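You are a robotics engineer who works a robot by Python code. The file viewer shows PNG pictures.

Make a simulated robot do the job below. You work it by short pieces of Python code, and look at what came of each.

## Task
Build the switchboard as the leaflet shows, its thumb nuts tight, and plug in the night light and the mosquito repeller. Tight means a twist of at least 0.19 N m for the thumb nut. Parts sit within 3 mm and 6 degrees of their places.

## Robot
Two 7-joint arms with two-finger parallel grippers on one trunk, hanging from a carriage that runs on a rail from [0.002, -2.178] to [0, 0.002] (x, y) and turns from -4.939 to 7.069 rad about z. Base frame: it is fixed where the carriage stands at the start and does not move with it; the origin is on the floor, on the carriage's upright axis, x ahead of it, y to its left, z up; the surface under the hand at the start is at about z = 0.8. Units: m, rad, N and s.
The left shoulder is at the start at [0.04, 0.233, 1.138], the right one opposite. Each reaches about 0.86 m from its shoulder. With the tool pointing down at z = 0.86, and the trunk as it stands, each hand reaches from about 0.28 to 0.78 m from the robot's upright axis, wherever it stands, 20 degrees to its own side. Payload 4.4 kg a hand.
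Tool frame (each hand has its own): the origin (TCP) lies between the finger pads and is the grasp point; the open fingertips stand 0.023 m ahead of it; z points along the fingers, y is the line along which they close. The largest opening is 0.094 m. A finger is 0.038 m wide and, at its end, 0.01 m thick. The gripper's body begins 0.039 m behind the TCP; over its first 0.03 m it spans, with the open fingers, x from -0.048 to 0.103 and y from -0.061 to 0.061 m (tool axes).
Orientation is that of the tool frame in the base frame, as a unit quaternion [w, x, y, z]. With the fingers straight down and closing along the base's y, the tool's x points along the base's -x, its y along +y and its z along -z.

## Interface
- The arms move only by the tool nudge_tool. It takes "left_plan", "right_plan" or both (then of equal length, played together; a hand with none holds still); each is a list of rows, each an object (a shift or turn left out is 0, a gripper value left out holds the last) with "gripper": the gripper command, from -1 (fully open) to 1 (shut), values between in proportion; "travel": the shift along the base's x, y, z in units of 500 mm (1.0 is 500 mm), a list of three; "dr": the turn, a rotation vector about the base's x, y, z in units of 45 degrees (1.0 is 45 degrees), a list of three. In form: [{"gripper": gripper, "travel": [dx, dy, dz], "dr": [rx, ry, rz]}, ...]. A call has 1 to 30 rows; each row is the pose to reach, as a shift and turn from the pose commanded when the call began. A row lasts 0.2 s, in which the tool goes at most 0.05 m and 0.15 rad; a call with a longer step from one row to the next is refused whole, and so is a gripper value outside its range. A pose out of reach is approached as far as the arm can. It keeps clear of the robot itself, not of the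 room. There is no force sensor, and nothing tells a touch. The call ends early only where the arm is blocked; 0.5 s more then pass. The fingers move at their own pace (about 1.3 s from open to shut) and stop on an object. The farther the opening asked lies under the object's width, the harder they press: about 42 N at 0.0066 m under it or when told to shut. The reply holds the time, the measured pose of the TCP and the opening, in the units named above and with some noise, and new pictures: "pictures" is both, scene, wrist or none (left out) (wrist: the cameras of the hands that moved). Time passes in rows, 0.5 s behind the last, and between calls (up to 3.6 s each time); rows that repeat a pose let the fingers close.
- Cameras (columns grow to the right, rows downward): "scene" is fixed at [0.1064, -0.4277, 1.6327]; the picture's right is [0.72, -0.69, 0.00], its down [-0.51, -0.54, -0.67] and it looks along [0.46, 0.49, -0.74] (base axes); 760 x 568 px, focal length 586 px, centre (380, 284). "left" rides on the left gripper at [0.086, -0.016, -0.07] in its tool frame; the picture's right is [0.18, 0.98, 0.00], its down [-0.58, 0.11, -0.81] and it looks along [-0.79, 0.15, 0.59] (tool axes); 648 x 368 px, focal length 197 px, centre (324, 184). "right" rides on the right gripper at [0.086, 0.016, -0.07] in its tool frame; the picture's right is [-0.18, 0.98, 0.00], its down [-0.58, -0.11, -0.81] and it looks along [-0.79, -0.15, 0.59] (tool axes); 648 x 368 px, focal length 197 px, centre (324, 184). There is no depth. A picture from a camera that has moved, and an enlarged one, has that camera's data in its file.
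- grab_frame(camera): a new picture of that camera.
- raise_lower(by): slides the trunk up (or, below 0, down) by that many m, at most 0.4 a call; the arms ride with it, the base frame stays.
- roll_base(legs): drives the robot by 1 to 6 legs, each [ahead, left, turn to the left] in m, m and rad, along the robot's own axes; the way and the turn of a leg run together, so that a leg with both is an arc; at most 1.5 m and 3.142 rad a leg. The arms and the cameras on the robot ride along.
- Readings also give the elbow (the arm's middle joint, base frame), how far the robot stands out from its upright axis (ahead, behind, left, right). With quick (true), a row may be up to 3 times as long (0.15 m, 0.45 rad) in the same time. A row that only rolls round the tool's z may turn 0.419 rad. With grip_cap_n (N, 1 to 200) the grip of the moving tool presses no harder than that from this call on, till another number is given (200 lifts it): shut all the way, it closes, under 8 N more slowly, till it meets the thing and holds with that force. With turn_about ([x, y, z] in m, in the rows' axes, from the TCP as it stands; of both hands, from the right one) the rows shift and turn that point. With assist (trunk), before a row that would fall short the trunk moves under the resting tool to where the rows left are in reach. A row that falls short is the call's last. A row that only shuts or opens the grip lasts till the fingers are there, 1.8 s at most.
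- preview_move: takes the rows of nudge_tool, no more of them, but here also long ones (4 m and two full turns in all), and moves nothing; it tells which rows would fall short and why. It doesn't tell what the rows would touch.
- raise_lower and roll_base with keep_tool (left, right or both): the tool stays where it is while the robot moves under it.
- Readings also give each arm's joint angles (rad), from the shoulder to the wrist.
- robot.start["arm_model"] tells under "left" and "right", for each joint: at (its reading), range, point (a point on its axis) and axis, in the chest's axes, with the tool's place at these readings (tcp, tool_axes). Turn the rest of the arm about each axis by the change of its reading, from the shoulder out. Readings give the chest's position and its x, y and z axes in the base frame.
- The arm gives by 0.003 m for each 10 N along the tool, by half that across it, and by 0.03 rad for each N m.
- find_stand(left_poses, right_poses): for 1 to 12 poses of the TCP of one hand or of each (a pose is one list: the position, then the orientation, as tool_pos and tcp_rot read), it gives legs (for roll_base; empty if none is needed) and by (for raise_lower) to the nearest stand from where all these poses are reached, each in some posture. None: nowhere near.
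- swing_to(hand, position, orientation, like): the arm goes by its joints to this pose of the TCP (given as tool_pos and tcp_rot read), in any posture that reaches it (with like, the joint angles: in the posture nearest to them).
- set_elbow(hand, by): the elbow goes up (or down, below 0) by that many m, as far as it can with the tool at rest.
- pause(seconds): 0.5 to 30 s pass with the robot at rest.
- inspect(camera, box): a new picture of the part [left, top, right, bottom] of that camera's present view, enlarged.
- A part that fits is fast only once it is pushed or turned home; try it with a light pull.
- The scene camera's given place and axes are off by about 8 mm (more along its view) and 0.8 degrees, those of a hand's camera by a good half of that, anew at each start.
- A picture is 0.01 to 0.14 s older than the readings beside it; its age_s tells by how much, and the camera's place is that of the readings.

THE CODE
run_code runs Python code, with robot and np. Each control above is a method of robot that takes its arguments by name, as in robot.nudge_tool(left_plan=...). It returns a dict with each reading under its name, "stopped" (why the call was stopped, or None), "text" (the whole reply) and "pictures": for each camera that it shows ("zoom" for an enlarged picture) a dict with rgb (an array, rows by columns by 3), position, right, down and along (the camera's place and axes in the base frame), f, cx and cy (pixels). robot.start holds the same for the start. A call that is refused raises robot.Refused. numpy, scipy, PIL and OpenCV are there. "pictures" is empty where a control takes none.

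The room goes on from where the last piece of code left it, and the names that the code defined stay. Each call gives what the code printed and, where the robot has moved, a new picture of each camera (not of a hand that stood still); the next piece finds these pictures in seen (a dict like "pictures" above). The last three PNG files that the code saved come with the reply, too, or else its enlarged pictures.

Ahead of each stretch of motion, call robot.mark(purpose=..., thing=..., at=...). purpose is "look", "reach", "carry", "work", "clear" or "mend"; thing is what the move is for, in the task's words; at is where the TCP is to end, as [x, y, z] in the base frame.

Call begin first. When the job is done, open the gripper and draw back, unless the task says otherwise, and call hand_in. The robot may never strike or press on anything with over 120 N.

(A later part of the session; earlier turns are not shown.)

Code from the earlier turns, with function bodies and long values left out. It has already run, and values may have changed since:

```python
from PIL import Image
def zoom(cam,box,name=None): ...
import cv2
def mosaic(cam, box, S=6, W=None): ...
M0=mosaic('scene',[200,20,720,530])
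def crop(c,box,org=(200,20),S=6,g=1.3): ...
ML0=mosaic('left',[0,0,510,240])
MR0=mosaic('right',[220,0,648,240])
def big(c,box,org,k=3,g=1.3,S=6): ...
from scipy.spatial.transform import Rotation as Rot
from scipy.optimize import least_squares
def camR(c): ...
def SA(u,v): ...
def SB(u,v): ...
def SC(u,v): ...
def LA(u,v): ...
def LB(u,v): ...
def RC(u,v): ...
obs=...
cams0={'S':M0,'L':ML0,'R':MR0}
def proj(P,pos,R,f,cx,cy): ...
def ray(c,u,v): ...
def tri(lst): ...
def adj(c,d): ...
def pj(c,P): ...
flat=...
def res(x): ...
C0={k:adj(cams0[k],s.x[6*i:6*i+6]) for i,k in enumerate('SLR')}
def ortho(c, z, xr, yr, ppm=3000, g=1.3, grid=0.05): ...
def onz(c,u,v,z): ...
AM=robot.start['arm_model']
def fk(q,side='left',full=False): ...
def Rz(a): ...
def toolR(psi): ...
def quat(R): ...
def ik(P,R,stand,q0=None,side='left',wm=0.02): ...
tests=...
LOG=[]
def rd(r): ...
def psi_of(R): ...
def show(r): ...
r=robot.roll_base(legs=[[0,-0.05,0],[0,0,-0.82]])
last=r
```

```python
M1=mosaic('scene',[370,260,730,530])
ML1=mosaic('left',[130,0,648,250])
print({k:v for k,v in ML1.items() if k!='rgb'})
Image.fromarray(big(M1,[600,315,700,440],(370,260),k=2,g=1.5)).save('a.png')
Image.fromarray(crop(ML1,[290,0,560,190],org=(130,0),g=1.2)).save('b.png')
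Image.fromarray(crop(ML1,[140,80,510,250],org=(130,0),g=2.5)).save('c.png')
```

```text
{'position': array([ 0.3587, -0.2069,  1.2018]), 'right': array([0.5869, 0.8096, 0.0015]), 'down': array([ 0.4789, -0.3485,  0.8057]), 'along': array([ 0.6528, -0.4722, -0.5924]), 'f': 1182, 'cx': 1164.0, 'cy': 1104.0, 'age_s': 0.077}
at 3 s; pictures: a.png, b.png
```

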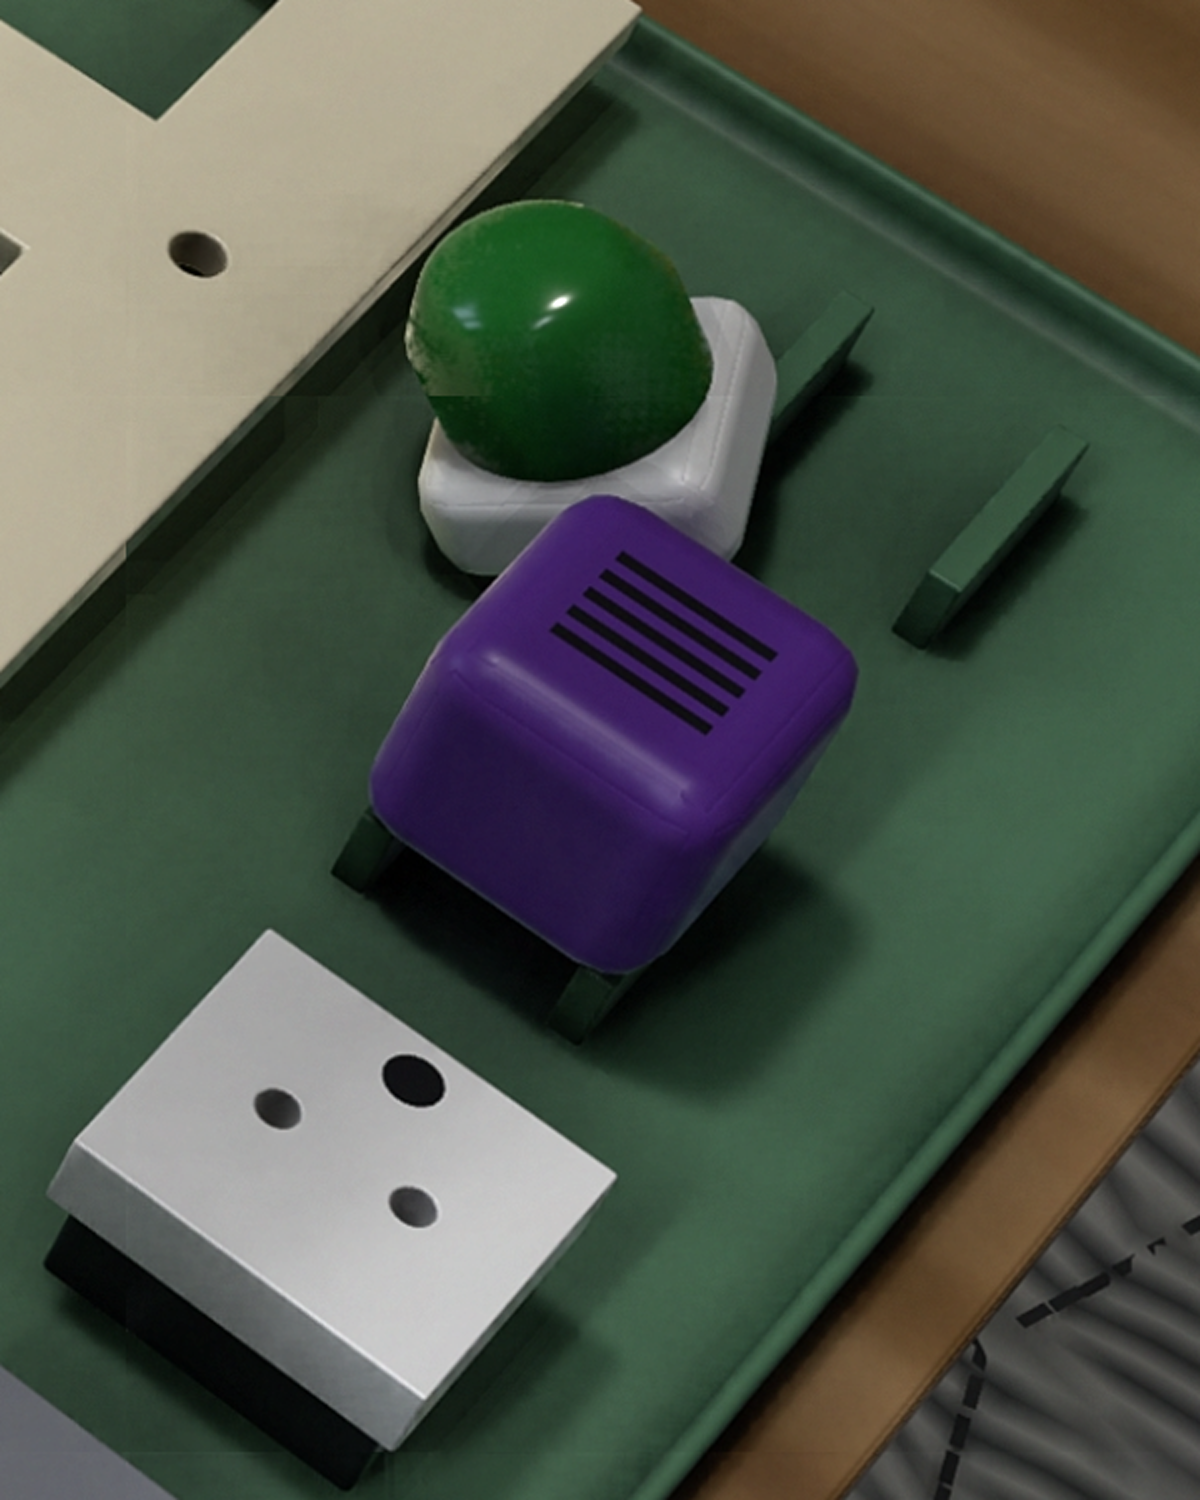

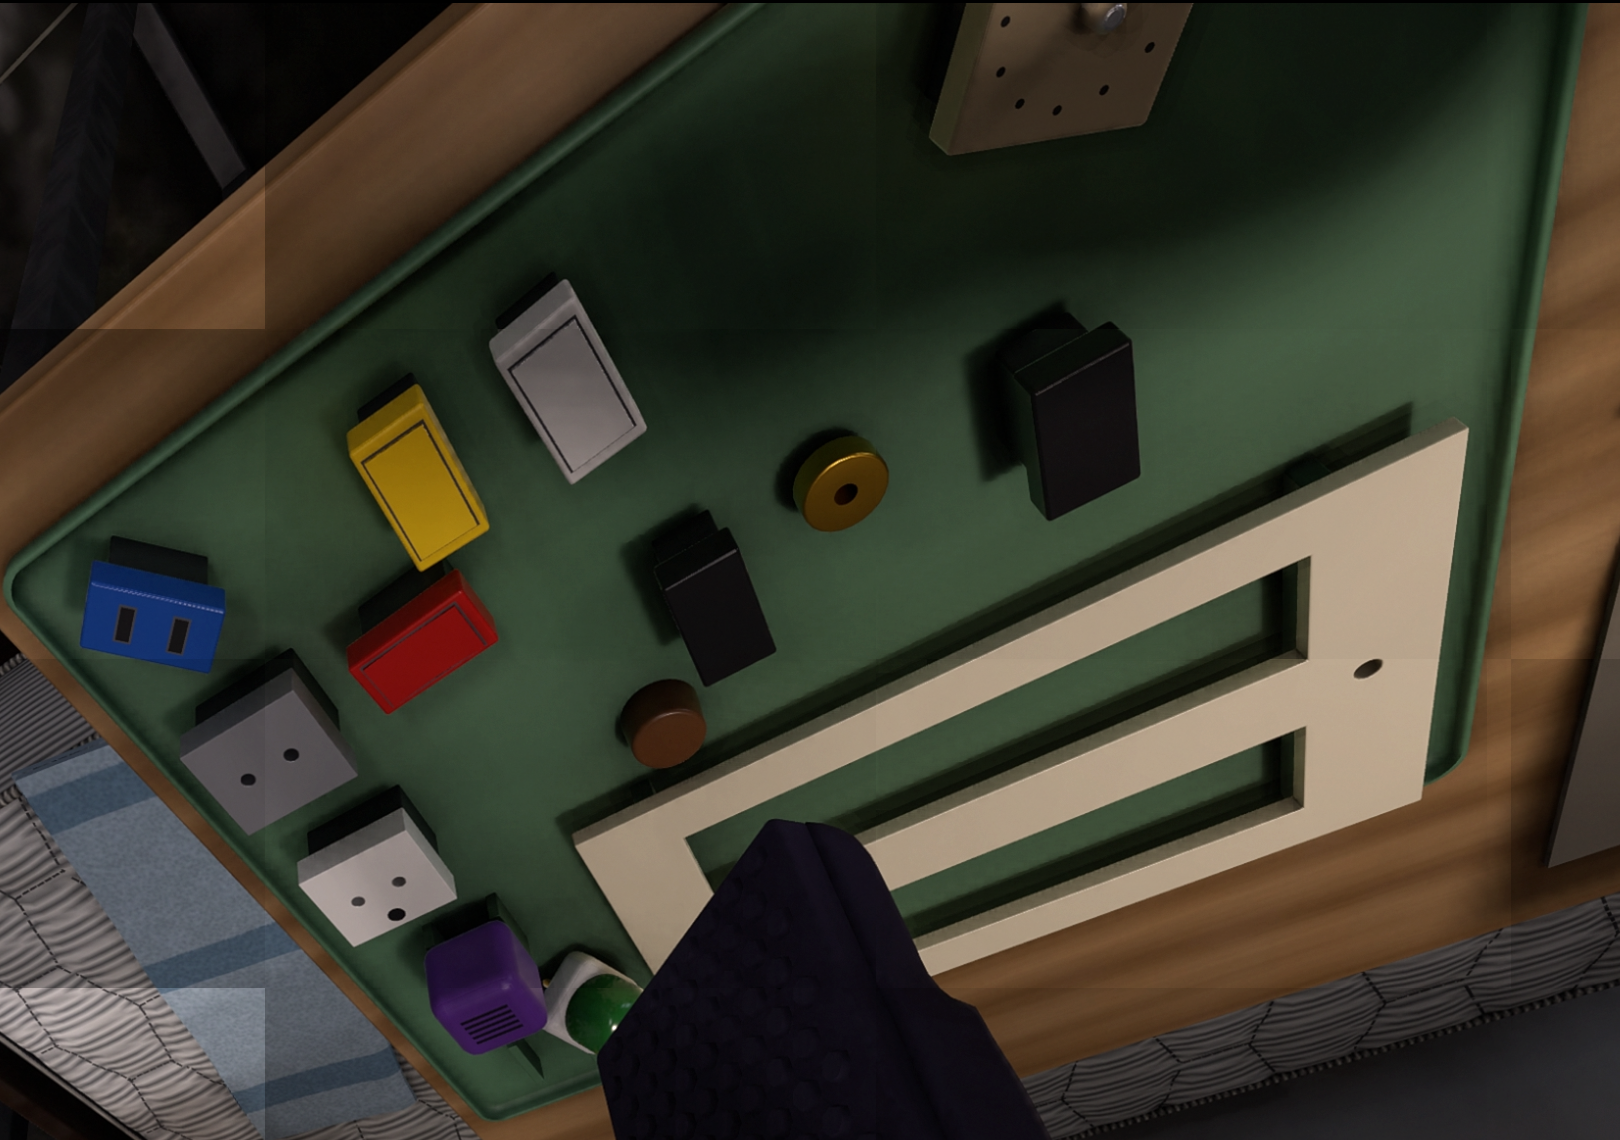

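```python
import time,datetime
def L1(u,v): return ('L1',u+960,v)
def S1(u,v): return ('S',u/2+2400,v/2+1770)
for n,p in {'nut2':(846,494),'g1':(291,754),'g2':(248,779),'ws2':(399,881),'ws1':(358,902),'wsE':(396,914),'cov_nr':(575,846),'cov_nl':(1468,429),'cov_hl':(1368,669),'w1':(685,837),'w5':(1311,556),'w6':(1307,659),'b1a':(1131,341),'b1b':(1140,475),'b1c':(1050,520),'b1d':(1034,395),'b2a':(736,548),'b2b':(775,651),'b2c':(708,686),'b2d':(666,588)}.items(): obs[n].append(L1(*p))
for n,p in {'ws2':(277,1108),'ws1':(413,1207),'wsE':(414,1081),'cov_fr':(641,9)}.items(): obs[n].append(S1(*p))
obs['cov_fl']=[SB(753,42),L1(1421,799)];flat[1].append('cov_fl')
flat.append(['g1','g2','ws1','ws2','wsE'])
cams0['L1']=ML1
def adjl(c,d):  # correction in the camera's own frame
    c=dict(c);R0=camR(c);R=R0@Rot.from_rotvec(d[3:]).as_matrix()
    c['position']=c['position']+R0@d[:3];c['right'],c['down'],c['along']=R.T;return c
names=list(obs);P0=np.array([tri([(cams0[k],u,v) for k,u,v in obs[n]]) for n in names])
def mk(x): return {'S':adj(M0,x[:6]),'R':adjl(MR0,x[6:12]),'L':adj(adjl(ML0,x[12:18]),x[18:24]),'L1':adj(adjl(ML1,x[12:18]),x[24:30])}
def res(x):
    cs=mk(x);P=x[30:].reshape(-1,3);r=[]
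    for k in cs:
        I=[(i,u,v) for i,n in enumerate(names) for kk,u,v in obs[n] if kk==k];I=np.array(I)
        r+=list((pj(cs[k],P[I[:,0].astype(int)])-I[:,1:]).ravel()/1.0)
    r+=list(x[0:3]/0.006)+list(x[3:6]/0.012)
    for i in(6,12): r+=list(x[i:i+3]/0.003)+list(x[i+3:i+6]/0.005)
    for i in(18,24): r+=list(x[i:i+3]/0.0005)+list(x[i+3:i+6]/0.001)
    for g in flat:
        z=np.array([P[names.index(n),2] for n in g]); r+=list((z-z.mean())/0.0002)
    return np.array(r)
s=least_squares(res,np.r_[np.zeros(30),P0.ravel()],loss='soft_l1')
print(s.x[:30].reshape(5,6),np.sqrt(np.mean(s.fun**2)))
C0=mk(s.x);HE=s.x[12:18].copy();SE=s.x[:6].copy();C0['S1']=adj(M1,SE)
PT=dict(zip(names,s.x[30:].reshape(-1,3)))
for n in ['box_nr','box_nl','box_fr','bot_nr','stud_n','stud_f','nut1','nut2','cov_nr','cov_nl','cov_fr','cov_hr','cov_hl','g1','g2','ws1','ws2','wsE','b1a','b2a']: print(n,PT[n])
# given camera pose in the tool frame
for c,rr in((ML0,robot.start),(ML1,last)):
    p,R=rd(rr);print(R.T@(c['position']-p),(R.T@camR(c)).T.ravel())
```

```text
[[-0.     -0.0063 -0.0012  0.0087  0.0169  0.0122]
 [-0.002   0.001  -0.0013  0.0019  0.0051 -0.0037]
 [-0.0039 -0.0013  0.0005 -0.0019 -0.0026 -0.0038]
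 [ 0.0002 -0.      0.      0.0004 -0.0001 -0.0008]
 [-0.0002  0.0001 -0.     -0.0004  0.0004  0.0008]] 0.6625495188625776
box_nr [0.5117 0.2351 0.852 ]
box_nl [0.4701 0.3983 0.852 ]
box_fr [0.7784 0.3026 0.852 ]
bot_nr [0.5119 0.2356 0.8064]
stud_n [0.5085 0.3201 0.8718]
stud_f [0.7379 0.3791 0.8698]
nut1 [0.4971 0.0695 0.8246]
nut2 [ 0.6221 -0.1571  0.8288]
cov_nr [ 0.7063 -0.2789  0.8323]
cov_nl [ 0.7062 -0.0047  0.8324]
cov_fr [ 0.8754 -0.279   0.8324]
cov_hr [ 0.791  -0.2593  0.8324]
cov_hl [ 0.7906 -0.0239  0.8324]
g1 [ 0.5935 -0.3441  0.8444]
g2 [ 0.5934 -0.3632  0.8445]
ws1 [ 0.6714 -0.3611  0.8444]
ws2 [ 0.6713 -0.342   0.8445]
wsE [ 0.687  -0.3517  0.8445]
b1a [ 0.6123 -0.0873  0.8439]
b2a [ 0.6095 -0.1905  0.8434]
[ 0.0875 -0.0154 -0.0722] [ 0.185   0.9827  0.0014 -0.5826  0.1108 -0.8052 -0.7914  0.1481  0.5931]
[ 0.0857 -0.0168 -0.0717] [ 0.1818  0.9833 -0.0014 -0.5827  0.1065 -0.8057 -0.7921  0.1473  0.5923]
at 3 s; pictures: none, as the robot has not moved
```

```python
# nominal camera pose in tool frame (mean of readings)
def camtool(c,rr):
    p,R=rd(rr);return R.T@(c['position']-p),R.T@camR(c)
a,b=camtool(ML0,robot.start),camtool(ML1,last)
CTp=(a[0]+b[0])/2;CTR=Rot.from_matrix([a[1],b[1]]).mean().as_matrix()
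def toolcam(c,he):
    d=dict(c);d['position']=CTp.copy();d['right'],d['down'],d['along']=CTR.T;return adjl(d,he)
def gam(im,g=0.55): return (255*(im/255.)**g).astype(np.uint8)
def draw(im,c,segs,col=(0,255,0),th=1):
    for a,b in segs:
        p=pj(c,np.array([a,b]))-0.5
        if np.abs(p).max()<1e5: cv2.line(im,tuple(np.int32(p[0]*16)),tuple(np.int32(p[1]*16)),col,th,cv2.LINE_AA,4)
def boxsegs(lo,hi):
    S=[]
    for ax in range(3):
        o=[i for i in range(3) if i!=ax]
        for s0 in(0,1):
            for s1 in(0,1):
                a=np.zeros(3);a[o[0]]=(lo,hi)[s0][o[0]];a[o[1]]=(lo,hi)[s1][o[1]];b=a.copy();a[ax]=lo[ax];b[ax]=hi[ax];S.append((a,b))
    return S
F=mosaic('left',[140,95,510,275])
im=gam(F['rgb']);tc=toolcam(F,HE)
for sg in(-1,1):
    ys=sorted([sg*0.047,sg*0.057]);draw(im,tc,boxsegs([-0.019,ys[0],-0.02],[0.019,ys[1],0.023]))
Image.fromarray(im[:,:1100]).save('a.png');Image.fromarray(im[:,1100:]).save('b.png')
```

```text
at 3 s; pictures: a.png, b.png
```

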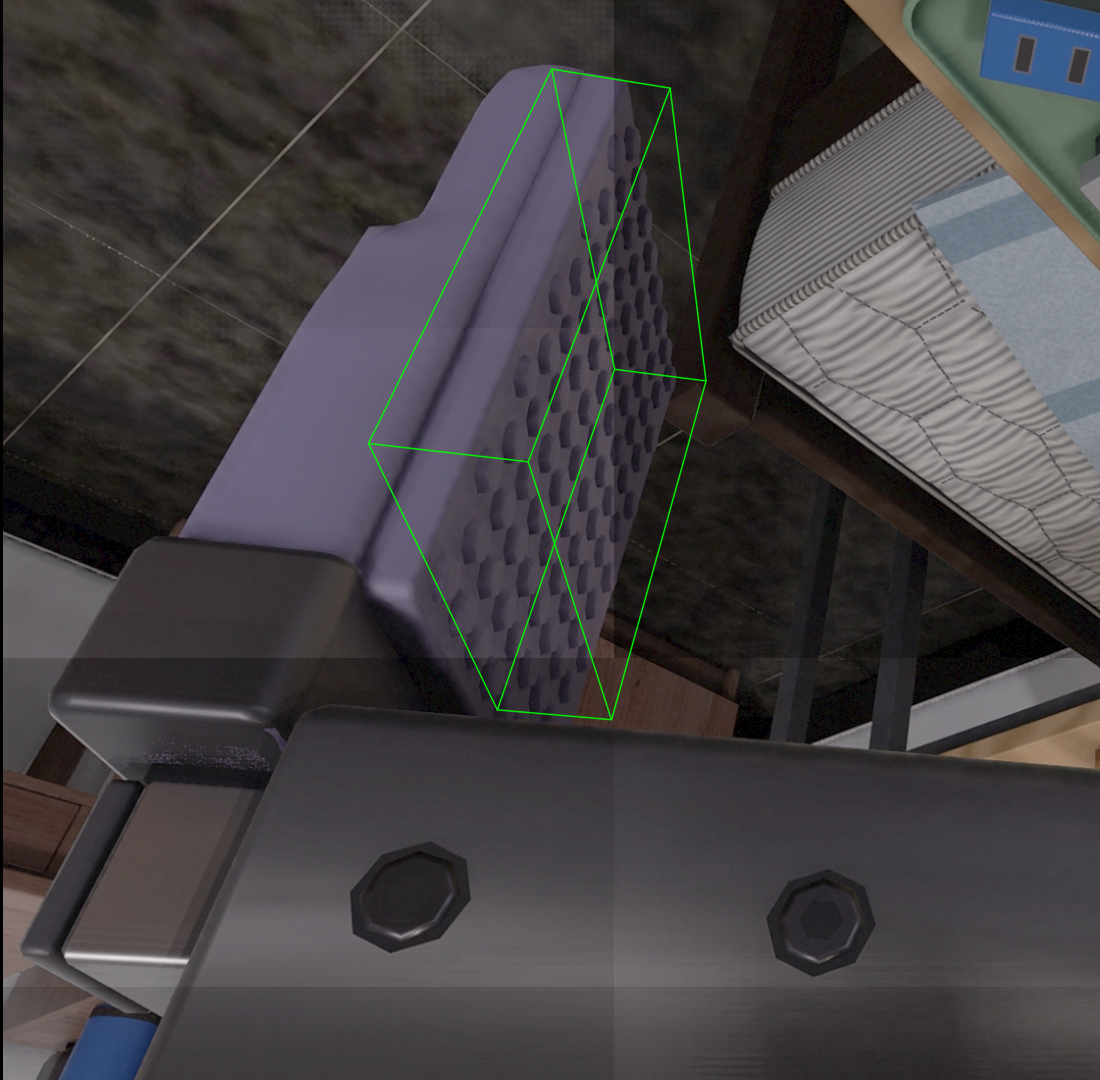

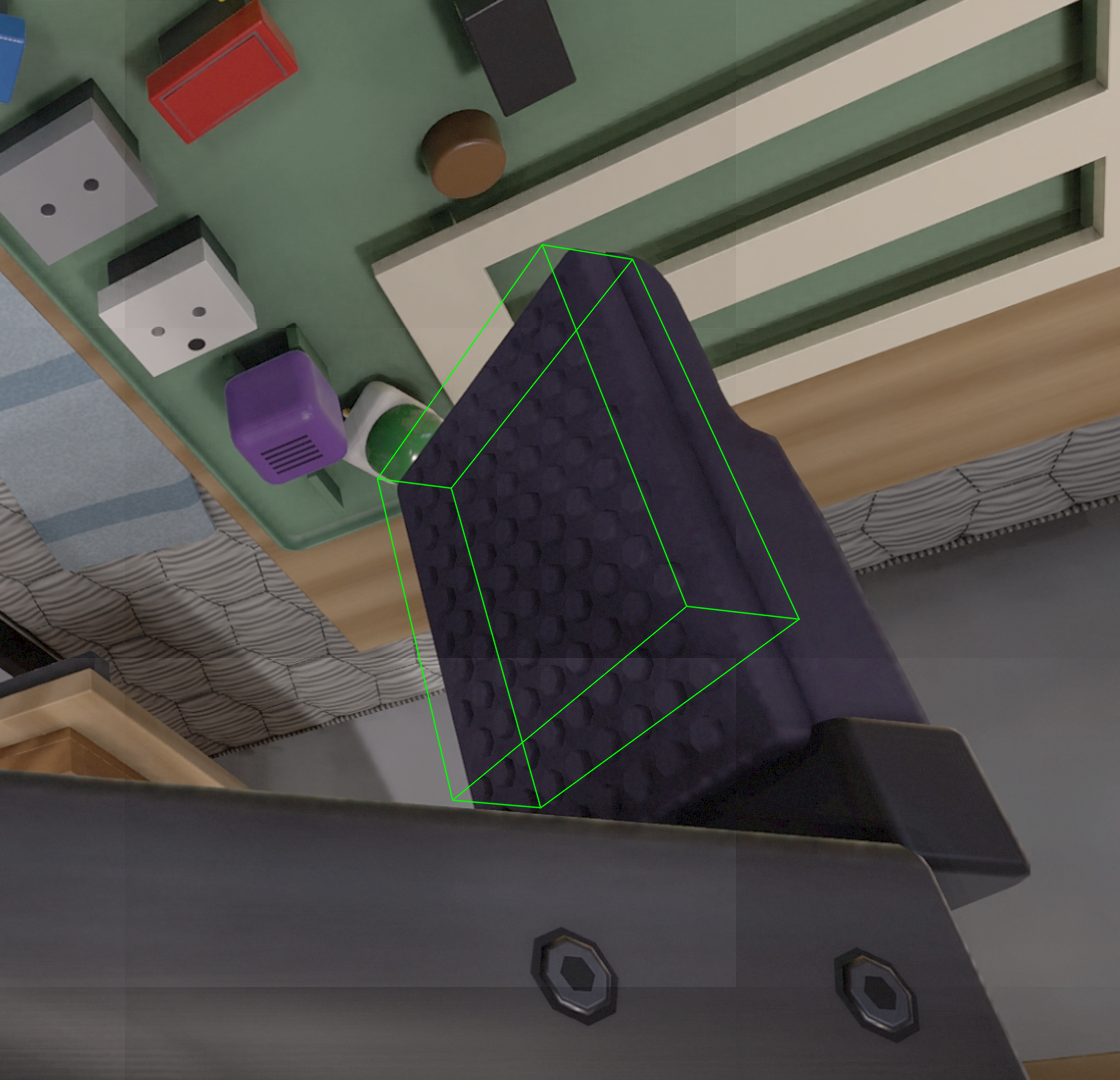

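```python
def Rof(s): return Rot.from_rotvec(np.radians([s[4],s[5],0])).as_matrix()@toolR(s[3])
p,R=rd(last);CMD=np.r_[p,psi_of(R),0,0];GW=0.094
def gcmd(w): return float(np.clip(1-2*w/0.094,-1,1))
def full(w,prev):
    w=list(w);return np.array(w+list(prev[len(w):]),float)
def plan(wps,blend=0.03,v=0.046,om=8.0,acc=0.4,start=None):
    P=[CMD.copy() if start is None else start]
    for w in wps: P.append(full(w,P[-1]))
    D=[P[0]]
    for i in range(1,len(P)):
        if i<len(P)-1:
            la=np.linalg.norm((P[i]-P[i-1])[:3]);lb=np.linalg.norm((P[i+1]-P[i])[:3])
            b=blend[i-1] if np.ndim(blend) else blend
            fa=min(0.5,b/max(la,1e-6));fb=min(0.5,b/max(lb,1e-6))
            A=P[i]+(P[i-1]-P[i])*fa;B=P[i]+(P[i+1]-P[i])*fb
            D+=list(np.linspace(D[-1],A,40))[1:]
            D+=[(1-t)**2*A+2*t*(1-t)*P[i]+t*t*B for t in np.linspace(0,1,30)[1:]]
        else: D+=list(np.linspace(D[-1],P[i],40))[1:]
    D=np.array(D);d=np.diff(D,axis=0)
    ds=np.maximum(np.linalg.norm(d[:,:3],axis=1)/v,np.linalg.norm(d[:,3:],axis=1)/om)+1e-9
    s=np.r_[0,np.cumsum(ds)];S=s[-1]
    T=S+1/acc if S>1/acc else 2*np.sqrt(S/acc);N=max(1,int(np.ceil(T)))
    ta=min(1/acc,T/2);t=np.arange(1,N+1)*T/N
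    st=np.where(t<ta,0.5*acc*t*t,np.where(t>T-ta,S-0.5*acc*(T-t)**2,0.5*acc*ta*ta+(t-ta)*acc*ta))
    return [np.array([np.interp(x,s,D[:,k]) for k in range(6)]) for x in st]
def rows_of(states,grips=None):
    R0=Rof(CMD);rows=[]
    for i,s in enumerate(states):
        row={'travel':[float(a) for a in (s[:3]-CMD[:3])/0.5],'dr':[float(a) for a in Rot.from_matrix(Rof(s)@R0.T).as_rotvec()/(np.pi/4)]}
        if grips and i in grips: row['gripper']=gcmd(grips[i])
        rows.append(row)
    return rows
def run(states,grips=None,**kw):
    global CMD,last,GW
    rows=rows_of(states,grips);assert len(rows)<=30,len(rows)
    r=robot.nudge_tool(left_plan=rows,**kw);last=r
    CMD=states[-1].copy()
    p,R=rd(r);e=Rot.from_matrix(R@Rof(CMD).T).as_rotvec()
    LOG.append((CMD.copy(),r))
    print('rows',len(rows),'t',r['clock'],'stop',r['stopped'],'pos',p,'err mm',np.round((p-CMD[:3])*1e3,1),'rot mrad',np.round(e*1e3,1),'w',r['left_width'],'q',r['left_joint angles'],'cz',r['chest position'][2])
    if r['stopped']: print(r['text'])
    return r
def prev(states): print(robot.preview_move(left_plan=rows_of(states))['text'])
def cams(c,z,u,v): return onz(c,u,v,z)
# white D corners from the scene mosaic
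cs=[onz(C0['S'],*SC(*p)[1:],0.8442) for p in[(151,433),(251,322),(327,375),(226,489)]]
cD=np.mean(cs,0);ax=(cs[1]-cs[0]+cs[2]-cs[3]);al=np.degrees(np.arctan2(ax[1],ax[0]));print(cD,al)
psi=al+90;tgt=cD[:2]+0.008*np.array([np.cos(np.radians(psi)),np.sin(np.radians(psi))])
st=plan([[tgt[0],tgt[1],0.95,psi],[tgt[0],tgt[1],0.89]],blend=0.05)
prev(st)
robot.mark(purpose='reach',thing='white switch',at=[float(tgt[0]),float(tgt[1]),0.859])
r=run(st,{1:0.056})
```

```text
[ 0.5374 -0.2148  0.8442] 4.166348309469025
every row is in reach
rows 9 t 5.1 stop None pos [ 0.5365 -0.2072  0.8901] err mm [-0.3 -0.3  0.1] rot mrad [ 1.5 -1.4 -0.6] w 0.0561 q [1.286, 0.974, -1.461, 1.923, 1.379, -1.51, 0.26] cz 1.1407
at 5 s; pictures: scene, left
```

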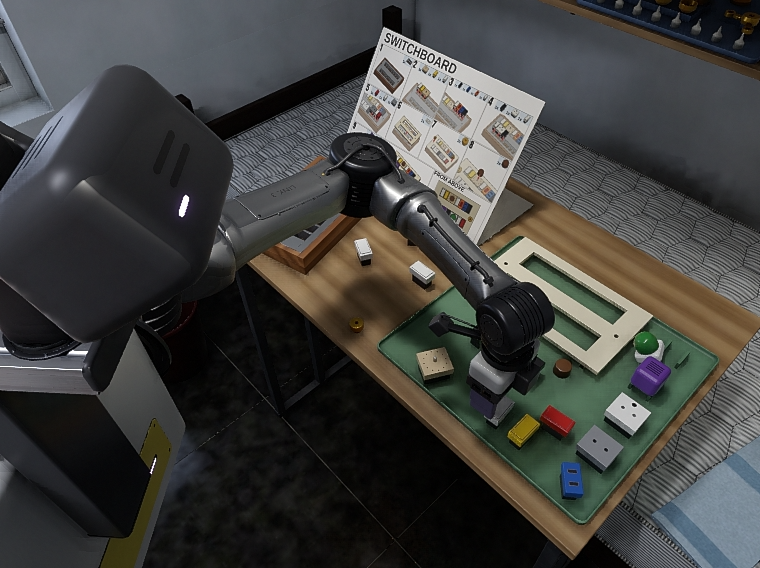

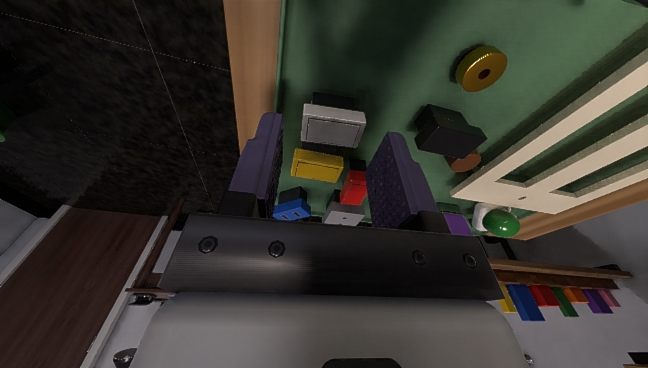

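```python
t0=time.time()
ML2=mosaic('left',[230,30,540,245]);print(time.time()-t0)
print(camtool(ML2,last))
Image.fromarray(gam(big(ML2,[260,80,410,230],(230,30),k=1.6,g=1),0.6)).save('a.png')
Image.fromarray(gam(big(ML2,[400,35,540,245],(230,30),k=1.2,g=1),0.6)).save('b.png')
```

```text
12.269826412200928
(array([ 0.0875, -0.0166, -0.0714]), array([[ 0.1851, -0.5837, -0.7906],
       [ 0.9827,  0.1103,  0.1486],
       [ 0.0004, -0.8045,  0.594 ]]))
at 5 s; pictures: a.png, b.png
```

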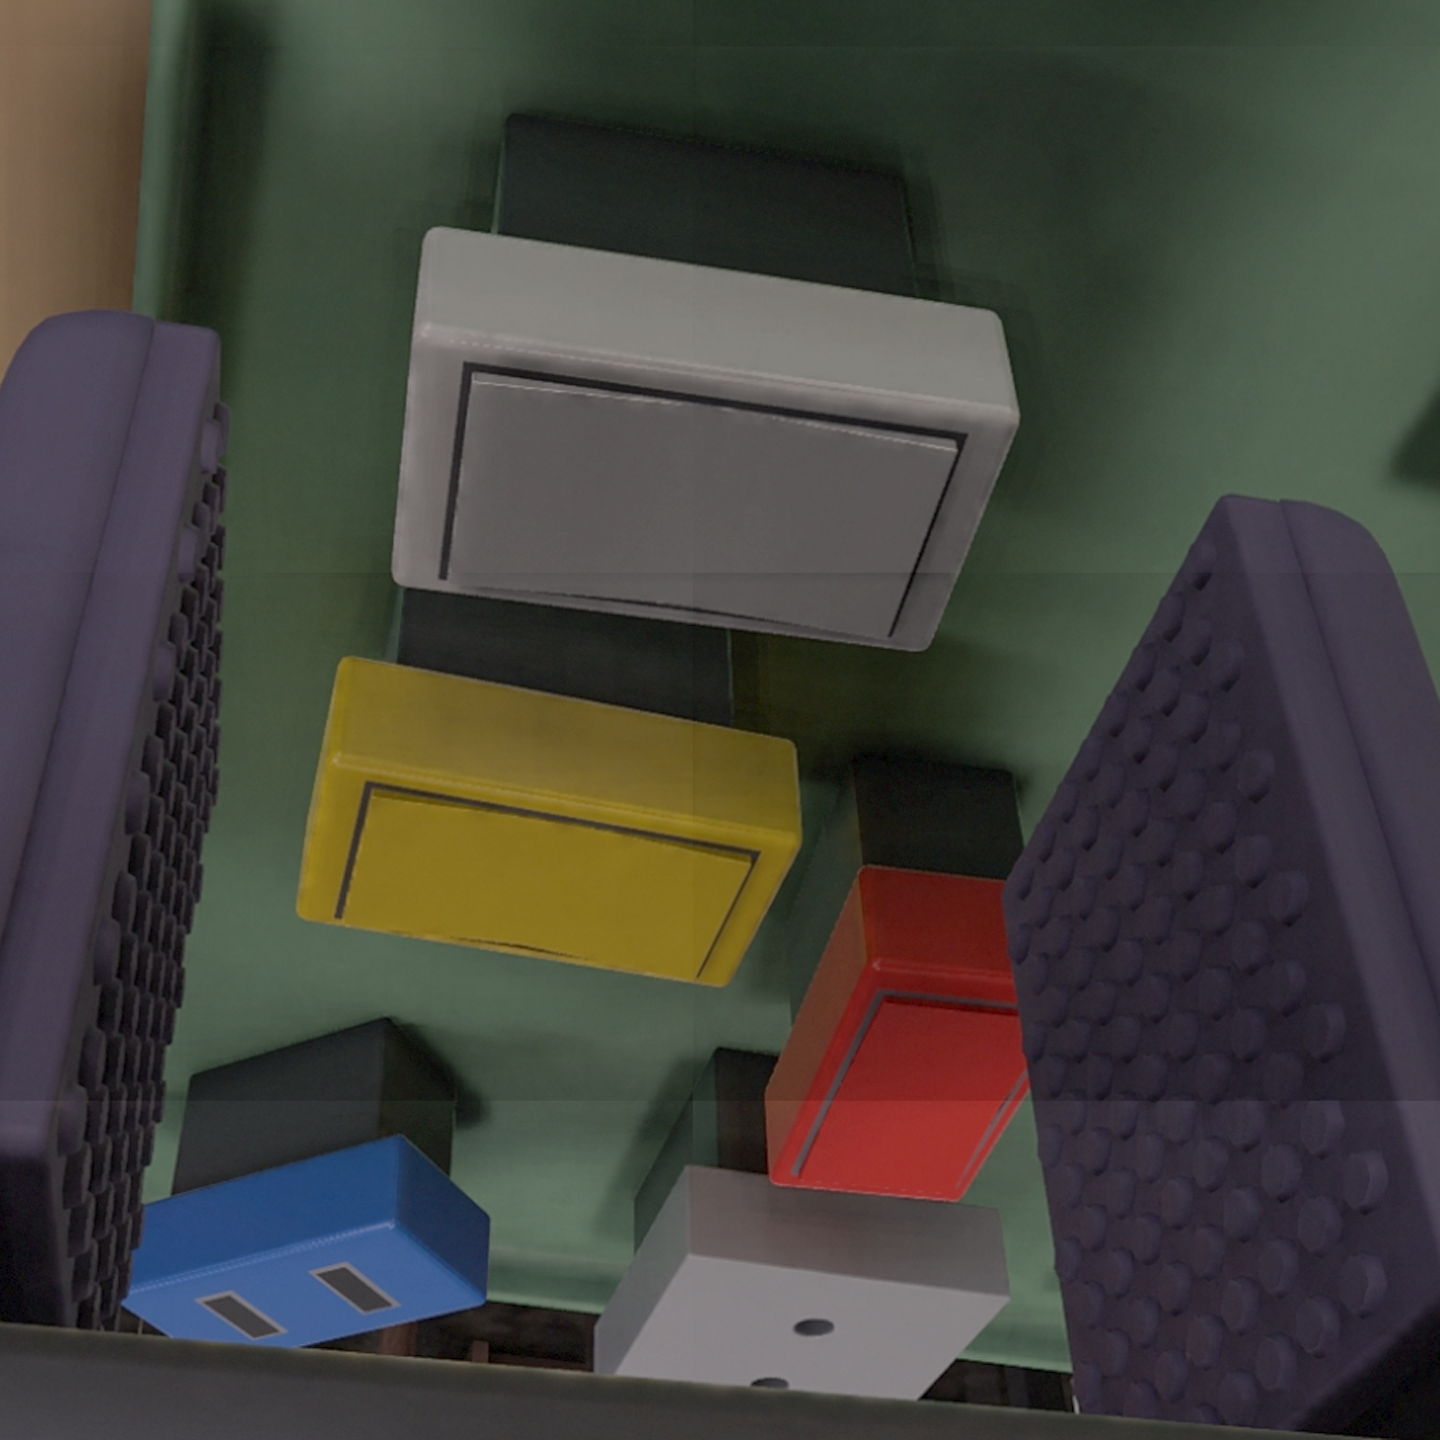

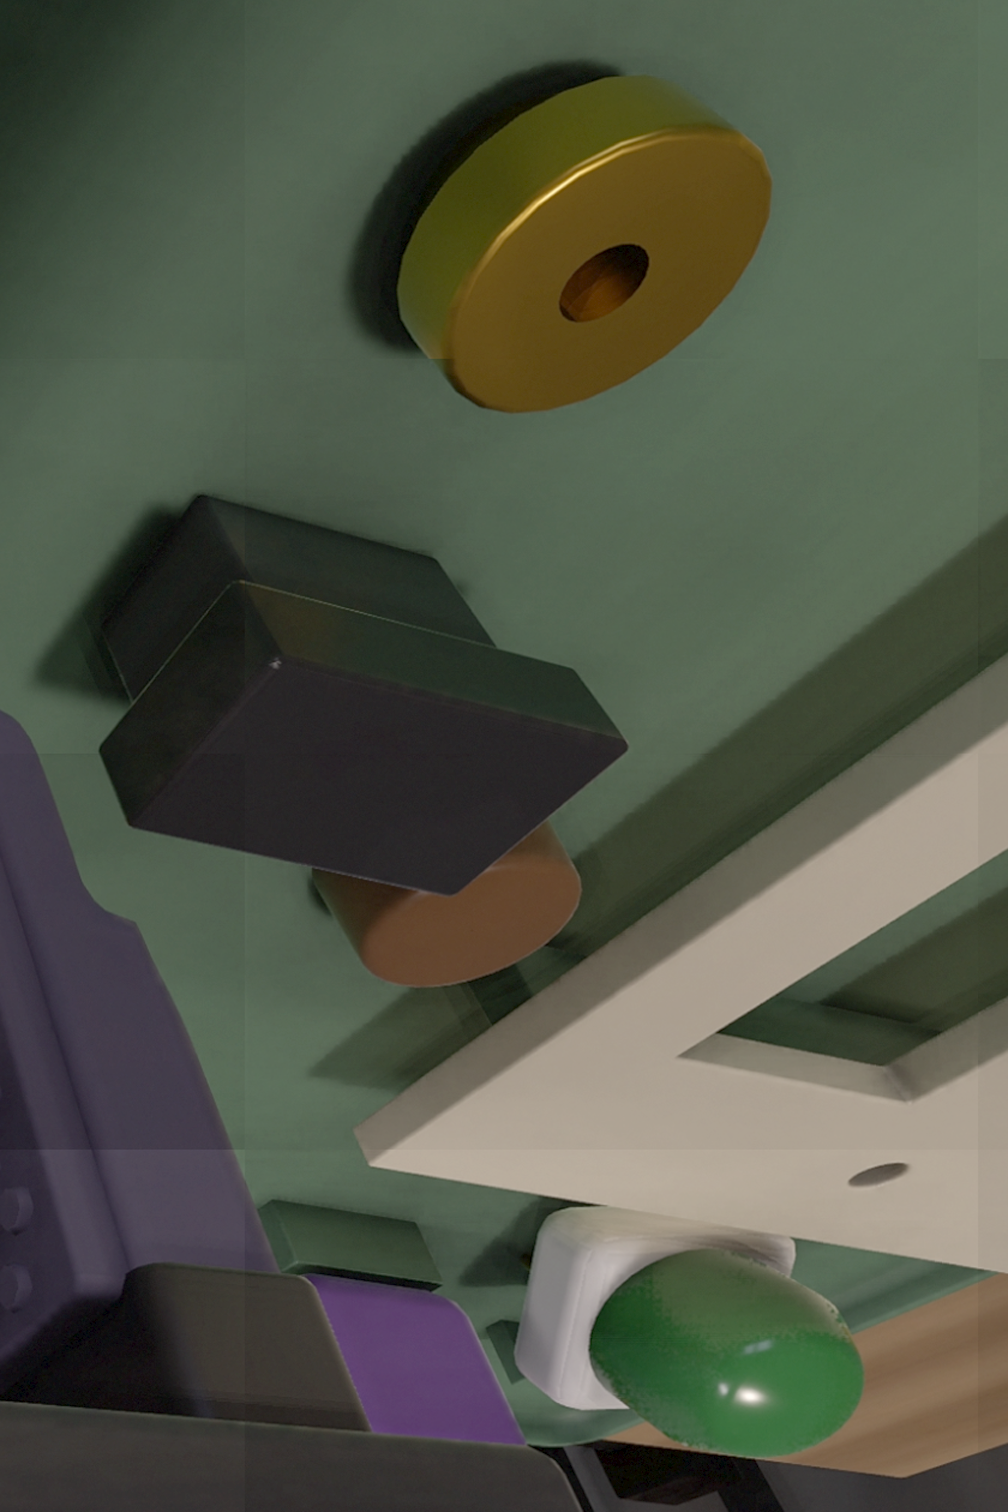

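```python
from scipy.ndimage import map_coordinates,gaussian_filter
def T_of(x):  # x: pos3, yaw deg, tiltx, tilty (deg)
    return np.asarray(x[:3],float),Rot.from_rotvec(np.radians([x[4],x[5],0])).as_matrix()@Rz(x[3])
def hitboxes(C,P,boxes,eps=0.0003):
    # boxes: (pos,R,lo,hi); True where segment C->P is blocked
    out=np.zeros(len(P),bool)
    for pos,R,lo,hi in boxes:
        c=(C-pos)@R;d=(P-pos)@R-c
        with np.errstate(divide='ignore',invalid='ignore'):
            t0=(np.array(lo)+eps-c)/d;t1=(np.array(hi)-eps-c)/d
        tn=np.nanmax(np.minimum(t0,t1),1);tf=np.nanmin(np.maximum(t0,t1),1)
        out|=(tn<tf)&(tn<1-0.0012/np.linalg.norm(d,axis=1))&(tf>0)
    return out
def samp_pts(S,boxes,Cl):
    # S rows: box, ax, s0, s1, t, internal ; returns object-frame points and edge directions
    b=S[:,0].astype(int);ax=S[:,1].astype(int);n=len(S);ar=np.arange(n)
    lo=np.array([x[0] for x in boxes],float)[b];hi=np.array([x[1] for x in boxes],float)[b];r=np.array([x[2] for x in boxes],float)[b][:,None]
    lo=lo+r;hi=hi-r;o0=(ax+1)%3;o1=(ax+2)%3
    f=np.zeros((n,3));f[ar,ax]=S[:,4];f[ar,o0]=S[:,2];f[ar,o1]=S[:,3]
    p=lo+(hi-lo)*f;e=np.eye(3)[ax];nn=np.zeros((n,3));nn[ar,o0]=2*S[:,2]-1;nn[ar,o1]=2*S[:,3]-1
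    m=np.cross(e,p-Cl);m/=np.linalg.norm(m,axis=1)[:,None];m*=np.sign((m*nn).sum(1))[:,None]
    m=np.where(S[:,5:6]>0,nn/np.sqrt(2),m)
    return p+r*m,e
def box_samples(boxes,pose,c,step=7):
    pos,R=pose;Cl=(c['position']-pos)@R;S=[]
    for bi,bx in enumerate(boxes):
        lo,hi,r=np.array(bx[0]),np.array(bx[1]),bx[2];opt=bx[3] if len(bx)>3 else {}
        for ax in range(3):
            o0,o1=(ax+1)%3,(ax+2)%3
            for s0 in(0,1):
                for s1 in(0,1):
                    if 'only' in opt and not opt['only'](ax,s0,s1): continue
                    f0=(Cl[o0]>hi[o0]) if s0 else (Cl[o0]<lo[o0]);f1=(Cl[o1]>hi[o1]) if s1 else (Cl[o1]<lo[o1])
                    if not opt.get('all'):
                        if not(f0 or f1): continue
                        if f0 and f1 and not opt.get('int'): continue
                    a=np.zeros(3);a[o0]=(lo,hi)[s0][o0];a[o1]=(lo,hi)[s1][o1];b=a.copy();a[ax]=lo[ax];b[ax]=hi[ax]
                    q=(np.array([a,b])@R.T+pos-c['position'])@camR(c)
                    if q[:,2].min()<0.02: continue
                    L=np.linalg.norm(np.diff(pj(c,np.array([a,b])@R.T+pos),axis=0));n=int(min(L/step,60))
                    if n<2: continue
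                    mg=min(0.3,max(0.04,6/L))
                    S+=[(bi,ax,s0,s1,t,float(f0 and f1)) for t in np.linspace(mg,1-mg,n)]
    return np.array(S).reshape(-1,6)
def feat(c):
    if 'F' not in c or c['F'] is None:
        im=(c['rgb']/255.).astype(np.float32)**0.7
        c['F']=cv2.GaussianBlur(im,(0,0),0.9)
    return c['F']
def search(c,uv,nrm,rng,thr=0.006):
    F=feat(c);tg=np.stack([-nrm[:,1],nrm[:,0]],1);k=np.arange(-rng-1,rng+1.01,0.5)
    G=uv[:,None,None,:]+k[None,:,None,None]*nrm[:,None,None,:]+np.arange(-3,4)[None,None,:,None]*tg[:,None,None,:]-0.5
    G=G.astype(np.float32)
    pr=cv2.remap(F,G[...,0].reshape(len(uv),-1),G[...,1].reshape(len(uv),-1),cv2.INTER_LINEAR,borderMode=cv2.BORDER_REPLICATE).reshape(len(uv),len(k),7,3).mean(2)
    g=np.linalg.norm(pr[:,2:]-pr[:,:-2],axis=2)/np.sqrt(3);kk=k[1:-1]
    pk=np.zeros_like(g,bool);pk[:,1:-1]=(g[:,1:-1]>=g[:,2:])&(g[:,1:-1]>g[:,:-2])
    sc=np.where(pk,np.sqrt(g)*np.exp(-0.5*(kk/(0.7*rng))**2),0);i=np.clip(sc.argmax(1),1,len(kk)-2);ar=np.arange(len(uv))
    a,b,d=g[ar,i-1],g[ar,i],g[ar,i+1];off=kk[i]+0.5*np.clip(0.5*(a-d)/(a-2*b+d-1e-9),-1,1)
    H,W=F.shape[:2];ok=(b>thr)&(sc.max(1)>0)&(uv[:,0]>rng+8)&(uv[:,1]>rng+8)&(uv[:,0]<W-rng-8)&(uv[:,1]<H-rng-8)
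    return uv+off[:,None]*nrm,ok,b
def handboxes(tp,tR,w,pad=0.0):
    B=[]
    for sg in(-1,1):
        y=sorted([sg*(w/2+0.0012-pad),sg*(w/2+0.0145)]);B.append((tp,tR,[-0.0205,y[0],-0.03],[0.0205,y[1],0.0243]))
        y=sorted([sg*(w/2+0.003),sg*(w/2+0.019)]);B.append((tp,tR,[-0.021,y[0],-0.04],[0.021,y[1],0.004]))
    B.append((tp,tR,[-0.03,-0.065,-0.08],[0.03,0.065,-0.0405]))
    return B
def measure(c,boxes,pose,rng,occ=(),step=7,thr=0.006):
    S=box_samples(boxes,pose,c,step)
    if not len(S): return None
    pos,R=pose;p,e=samp_pts(S,boxes,(c['position']-pos)@R);P=p@R.T+pos;E=e@R.T
    own=[(pos,R,np.array(b[0])+0.3*b[2],np.array(b[1])-0.3*b[2]) for b in boxes if not(len(b)>3 and b[3].get('ghost'))]
    vis=~hitboxes(c['position'],P,own+list(occ))
    S,P,E=S[vis],P[vis],E[vis]
    if not len(S): return None
    uv=pj(c,P);t=pj(c,P+1e-4*E)-uv;t/=np.linalg.norm(t,axis=1)[:,None];nrm=np.stack([t[:,1],-t[:,0]],1)
    m,ok,g=search(c,uv,nrm,rng,thr)
    if ok.sum()==0: return None
    return dict(S=S[ok],m=m[ok],n=nrm[ok],w=np.clip(g[ok]/0.03,0.3,1))
def eres(c,boxes,pose,M):
    pos,R=pose;p,_=samp_pts(M['S'],boxes,(c['position']-pos)@R)
    return ((pj(c,p@R.T+pos)-M['m'])*M['n']).sum(1)*M['w']
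def overlay(c,items,box=None,k=1,g=0.6):
    im=gam(c['rgb'],g);pts=[]
    for boxes,pose,M in items:
        if M is None: continue
        pos,R=pose;p,_=samp_pts(M['S'],boxes,(c['position']-pos)@R);pts.append((pj(c,p@R.T+pos),M))
    if box is None:
        A=np.vstack([u for u,_ in pts]);box=[max(0,int(A[:,0].min())-60),max(0,int(A[:,1].min())-60),int(A[:,0].max())+60,int(A[:,1].max())+60]
    im=im[box[1]:box[3],box[0]:box[2]]
    if k is None:k=min(1300/im.shape[1],1100/im.shape[0])
    im=cv2.resize(im,None,fx=k,fy=k,interpolation=cv2.INTER_CUBIC)
    for u,M in pts:
        d=abs(((u-M['m'])*M['n']).sum(1))
        for a,e in zip(u,d): cv2.circle(im,tuple(np.int32(((a-box[:2])*k-0.5)*16)),20,(0,255,0) if e<1.2 else (255,0,0),-1,cv2.LINE_AA,4)
    return im
# dims: head u, head v, head h, body u, body v, total H, r head, r body
DM=np.array([0.024,0.044,0.012,0.020,0.033,0.034,0.001,0.0006])
def modboxes(dbl=False,D=None,r=None):
    D=DM if D is None else D;e=0.025 if dbl else 0
    return [([-(D[0]+e)/2,-D[1]/2,-D[2]],[(D[0]+e)/2,D[1]/2,0],D[6] if r is None else r),([-(D[3]+e)/2,-D[4]/2,-D[5]],[(D[3]+e)/2,D[4]/2,-D[2]+0.003],D[7])]
def rect(c,pts,z):
    cs=[onz(c,u,v,z) for u,v in pts];ax=cs[1]-cs[0]+cs[2]-cs[3]   # 0->1 along the 44 mm side
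    return np.r_[np.mean(cs,0),(np.degrees(np.arctan2(ax[1],ax[0]))-90+90)%180-90,0,0]
S_=C0['S'];zt=0.8442;zb=0.8402
OB={'wD':rect(S_,[SC(*p)[1:] for p in[(151,433),(251,322),(327,375),(226,489)]],zt),
'yellow':rect(S_,[SC(*p)[1:] for p in[(291,555),(405,445),(480,506),(367,619)]],zt),
'red':rect(S_,[SC(*p)[1:] for p in[(539,391),(693,493),(645,559),(486,455)]],zt),
'blue':rect(S_,[SC(*p)[1:] for p in[(616,733),(634,917),(742,926),(720,741)]],zt),
'b1':rect(S_,[SB(*p)[1:] for p in[(413,609),(519,526),(581,572),(476,656)]],zt),
'b2':rect(S_,[SB(*p)[1:] for p in[(698,843),(804,746),(873,797),(771,893)]],zt),
'reg':rect(S_,[SB(*p)[1:] for p in[(268,704),(321,833),(147,877),(99,743)]],zt),
'gray':np.r_[(PT['g1']+PT['g2'])/2,-90,0,0],'ws':np.r_[(PT['ws1']+PT['ws2'])/2,-90,0,0],
'orange':rect(S_,[SA(*p)[1:] for p in[(1086,514),(1219,522),(1216,571),(1080,562)]],zb),
'wA':rect(S_,[SA(*p)[1:] for p in[(847,590),(884,676),(812,694),(778,603)]],zb),
'wB':rect(S_,[SA(*p)[1:] for p in[(1161,726),(1262,797),(1211,840),(1108,766)]],zb),
'wC':rect(S_,[SA(*p)[1:] for p in[(1269,633),(1404,618),(1421,667),(1285,685)]],zb)}
DBL={'reg','gray','ws'};RR={'gray':0.0002,'ws':0.0002}
def mb(n,D=None): return modboxes(n in DBL,D,RR.get(n))
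for n in OB: print(n,OB[n])
def toolpose(c):  # tool pose implied by a corrected hand camera
    tc=toolcam(c,HE);R=camR(c)@camR(tc).T;return c['position']-R@tc['position'],R
c=adjl(ML2,HE);occ=handboxes(*toolpose(c),0.056)
allb=lambda ex:[(*T_of(OB[m]),b[0],b[1]) for m in OB if m!=ex for b in mb(m)]
it=[(mb(n),T_of(OB[n]),measure(c,mb(n),T_of(OB[n]),10,occ+allb(n))) for n in['wD','yellow','red','blue','b2','gray']]
Image.fromarray(overlay(c,it,k=None)).save('a.png')
```

```text
wD [  0.5374  -0.2148   0.8442 -85.8337   0.       0.    ]
yellow [ 0.5361 -0.262   0.8442 89.5358  0.      0.    ]
red [ 0.5851 -0.2869  0.8442  5.9122  0.      0.    ]
blue [  0.5245  -0.3548   0.8442 -49.3956   0.       0.    ]
b1 [ 0.6339 -0.0991  0.8442 88.5493  0.      0.    ]
b2 [ 0.6308 -0.202   0.8442 89.8571  0.      0.    ]
reg [  0.5268  -0.0894   0.8442 -28.4763   0.       0.    ]
gray [  0.5934  -0.3536   0.8445 -90.       0.       0.    ]
ws [  0.6713  -0.3515   0.8445 -90.       0.       0.    ]
orange [ 0.7286  0.1516  0.8402 40.7291  0.      0.    ]
wA [  0.6219   0.1903   0.8402 -26.1874   0.       0.    ]
wB [0.6594 0.0678 0.8402 0.9471 0.     0.    ]
wC [ 0.7372  0.0728  0.8402 55.836   0.      0.    ]
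at 5 s; pictures: a.png
```

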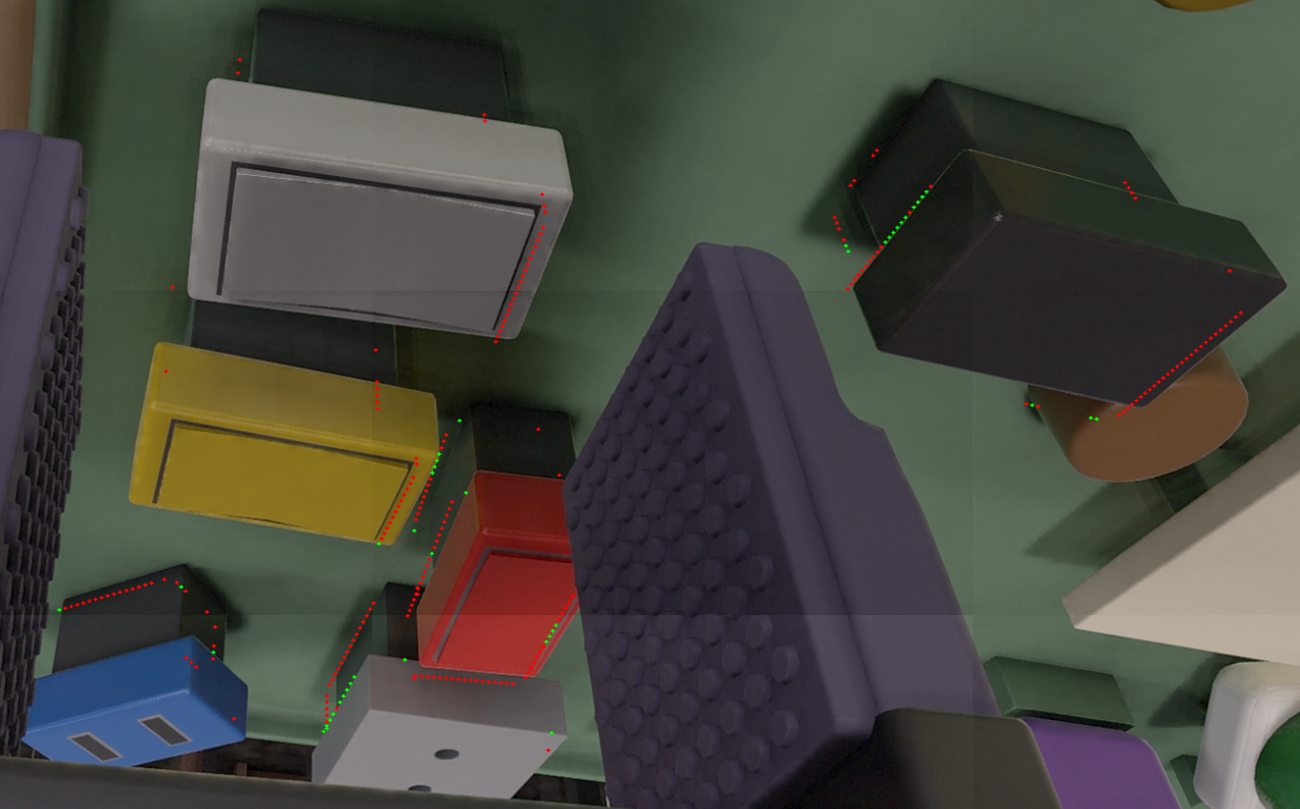

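```python
def L2a(u,v): return ('L2',u/1.6+180,v/1.6+300)
def L2b(u,v): return ('L2',u/1.2+1020,v/1.2+30)
obs['g1'].append(L2a(813,1327))
for n,p in {'nut2':(604,283),'cov_nr':(371,1165),'cov_hr':(878,1175),'w1':(679,1056),'w2':(907,1102),'b2b':(628,746),'b2c':(457,895),'b2d':(128,825)}.items(): obs[n].append(L2b(*p))
LV={'L':ML0,'L1':ML1,'L2':ML2}
for c in list(LV.values())+[M0,M1,MR0]: feat(c)
def mk(x):
    d={'S':adj(M0,x[:6]),'S1':adj(M1,x[:6]),'R':adjl(MR0,x[6:12])}
    for i,k in enumerate(LV): d[k]=adj(adjl(LV[k],x[12:18]),x[18+6*i:24+6*i])
    return d
NC=18+6*len(LV)
def camprior(x):
    r=list(x[0:3]/0.006)+list(x[3:6]/0.012)
    for i in(6,12): r+=list(x[i:i+3]/0.003)+list(x[i+3:i+6]/0.005)
    for i in range(18,NC,6): r+=list(x[i:i+3]/0.0005)+list(x[i+3:i+6]/0.001)
    return r
def ptres(cs,P):
    r=[]
    for k in cs:
        I=np.array([(i,u,v) for i,n in enumerate(names) for kk,u,v in obs[n] if kk==k])
        if len(I): r+=list((pj(cs[k],P[I[:,0].astype(int)])-I[:,1:]).ravel()/(1.0 if k!='L2' else 2))
    for g in flat:
        z=np.array([P[names.index(n),2] for n in g]); r+=list((z-z.mean())/0.0002)
    return r
def res(x): return np.array(ptres(mk(x),x[NC:].reshape(-1,3))+camprior(x))
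s=least_squares(res,np.r_[s.x[:30],np.zeros(6),s.x[30:]],loss='soft_l1')
print(s.x[:NC].reshape(-1,6),np.sqrt(np.mean(s.fun**2)))
XC=s.x[:NC].copy();C0=mk(XC);HE=XC[12:18].copy();SE=XC[:6].copy()
PTo=PT;PT=dict(zip(names,s.x[NC:].reshape(-1,3)))
for n in ['box_nr','box_fr','bot_nr','nut1','nut2','cov_nr','cov_nl','cov_hr','g1','ws1','b2a']: print(n,PT[n],np.round((PT[n]-PTo[n])*1e3,1))
# carry the module poses over
for n in OB:
    uv=pj(S_,OB[n][:3]);OB[n][:3]=onz(C0['S'],*uv,OB[n][2]+PT['g1'][2]-PTo['g1'][2])
S_=C0['S']
c=C0['L2'];occ=handboxes(*toolpose(c),0.056)
it=[(mb(n),T_of(OB[n]),measure(c,mb(n),T_of(OB[n]),14,occ+allb(n))) for n in['wD','yellow','red','blue','b2','gray']]
Image.fromarray(overlay(c,it,k=None)).save('a.png')
```

```text
[[ 0.0016 -0.0073  0.0004  0.0088  0.0162  0.0137]
 [-0.0011  0.0029  0.0011  0.001   0.0067 -0.0043]
 [-0.0027 -0.0001  0.0024 -0.0028 -0.0008 -0.0044]
 [ 0.0002 -0.0001  0.0002  0.0001 -0.0003 -0.0008]
 [-0.0001  0.0006 -0.      0.0001  0.0004  0.001 ]
 [-0.0001 -0.0003 -0.0002 -0.0002  0.     -0.    ]] 0.670046016513152
box_nr [0.5143 0.2374 0.851 ] [ 2.6  2.3 -1. ]
box_fr [0.7821 0.3057 0.8511] [ 3.7  3.1 -0.9]
bot_nr [0.5146 0.2379 0.8052] [ 2.7  2.3 -1.2]
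nut1 [0.5001 0.0712 0.8234] [ 3.   1.7 -1.2]
nut2 [ 0.626  -0.1559  0.8275] [ 3.9  1.1 -1.3]
cov_nr [ 0.7108 -0.2782  0.8311] [ 4.5  0.7 -1.2]
cov_nl [ 0.7103 -0.0029  0.8311] [ 4.   1.9 -1.2]
cov_hr [ 0.7958 -0.2584  0.8312] [ 4.8  0.9 -1.2]
g1 [ 0.5976 -0.3438  0.8431] [ 4.1  0.3 -1.4]
ws1 [ 0.6759 -0.3607  0.8431] [ 4.5  0.3 -1.3]
b2a [ 0.6134 -0.1896  0.8422] [ 3.9  0.9 -1.3]
at 5 s; pictures: a.png
```

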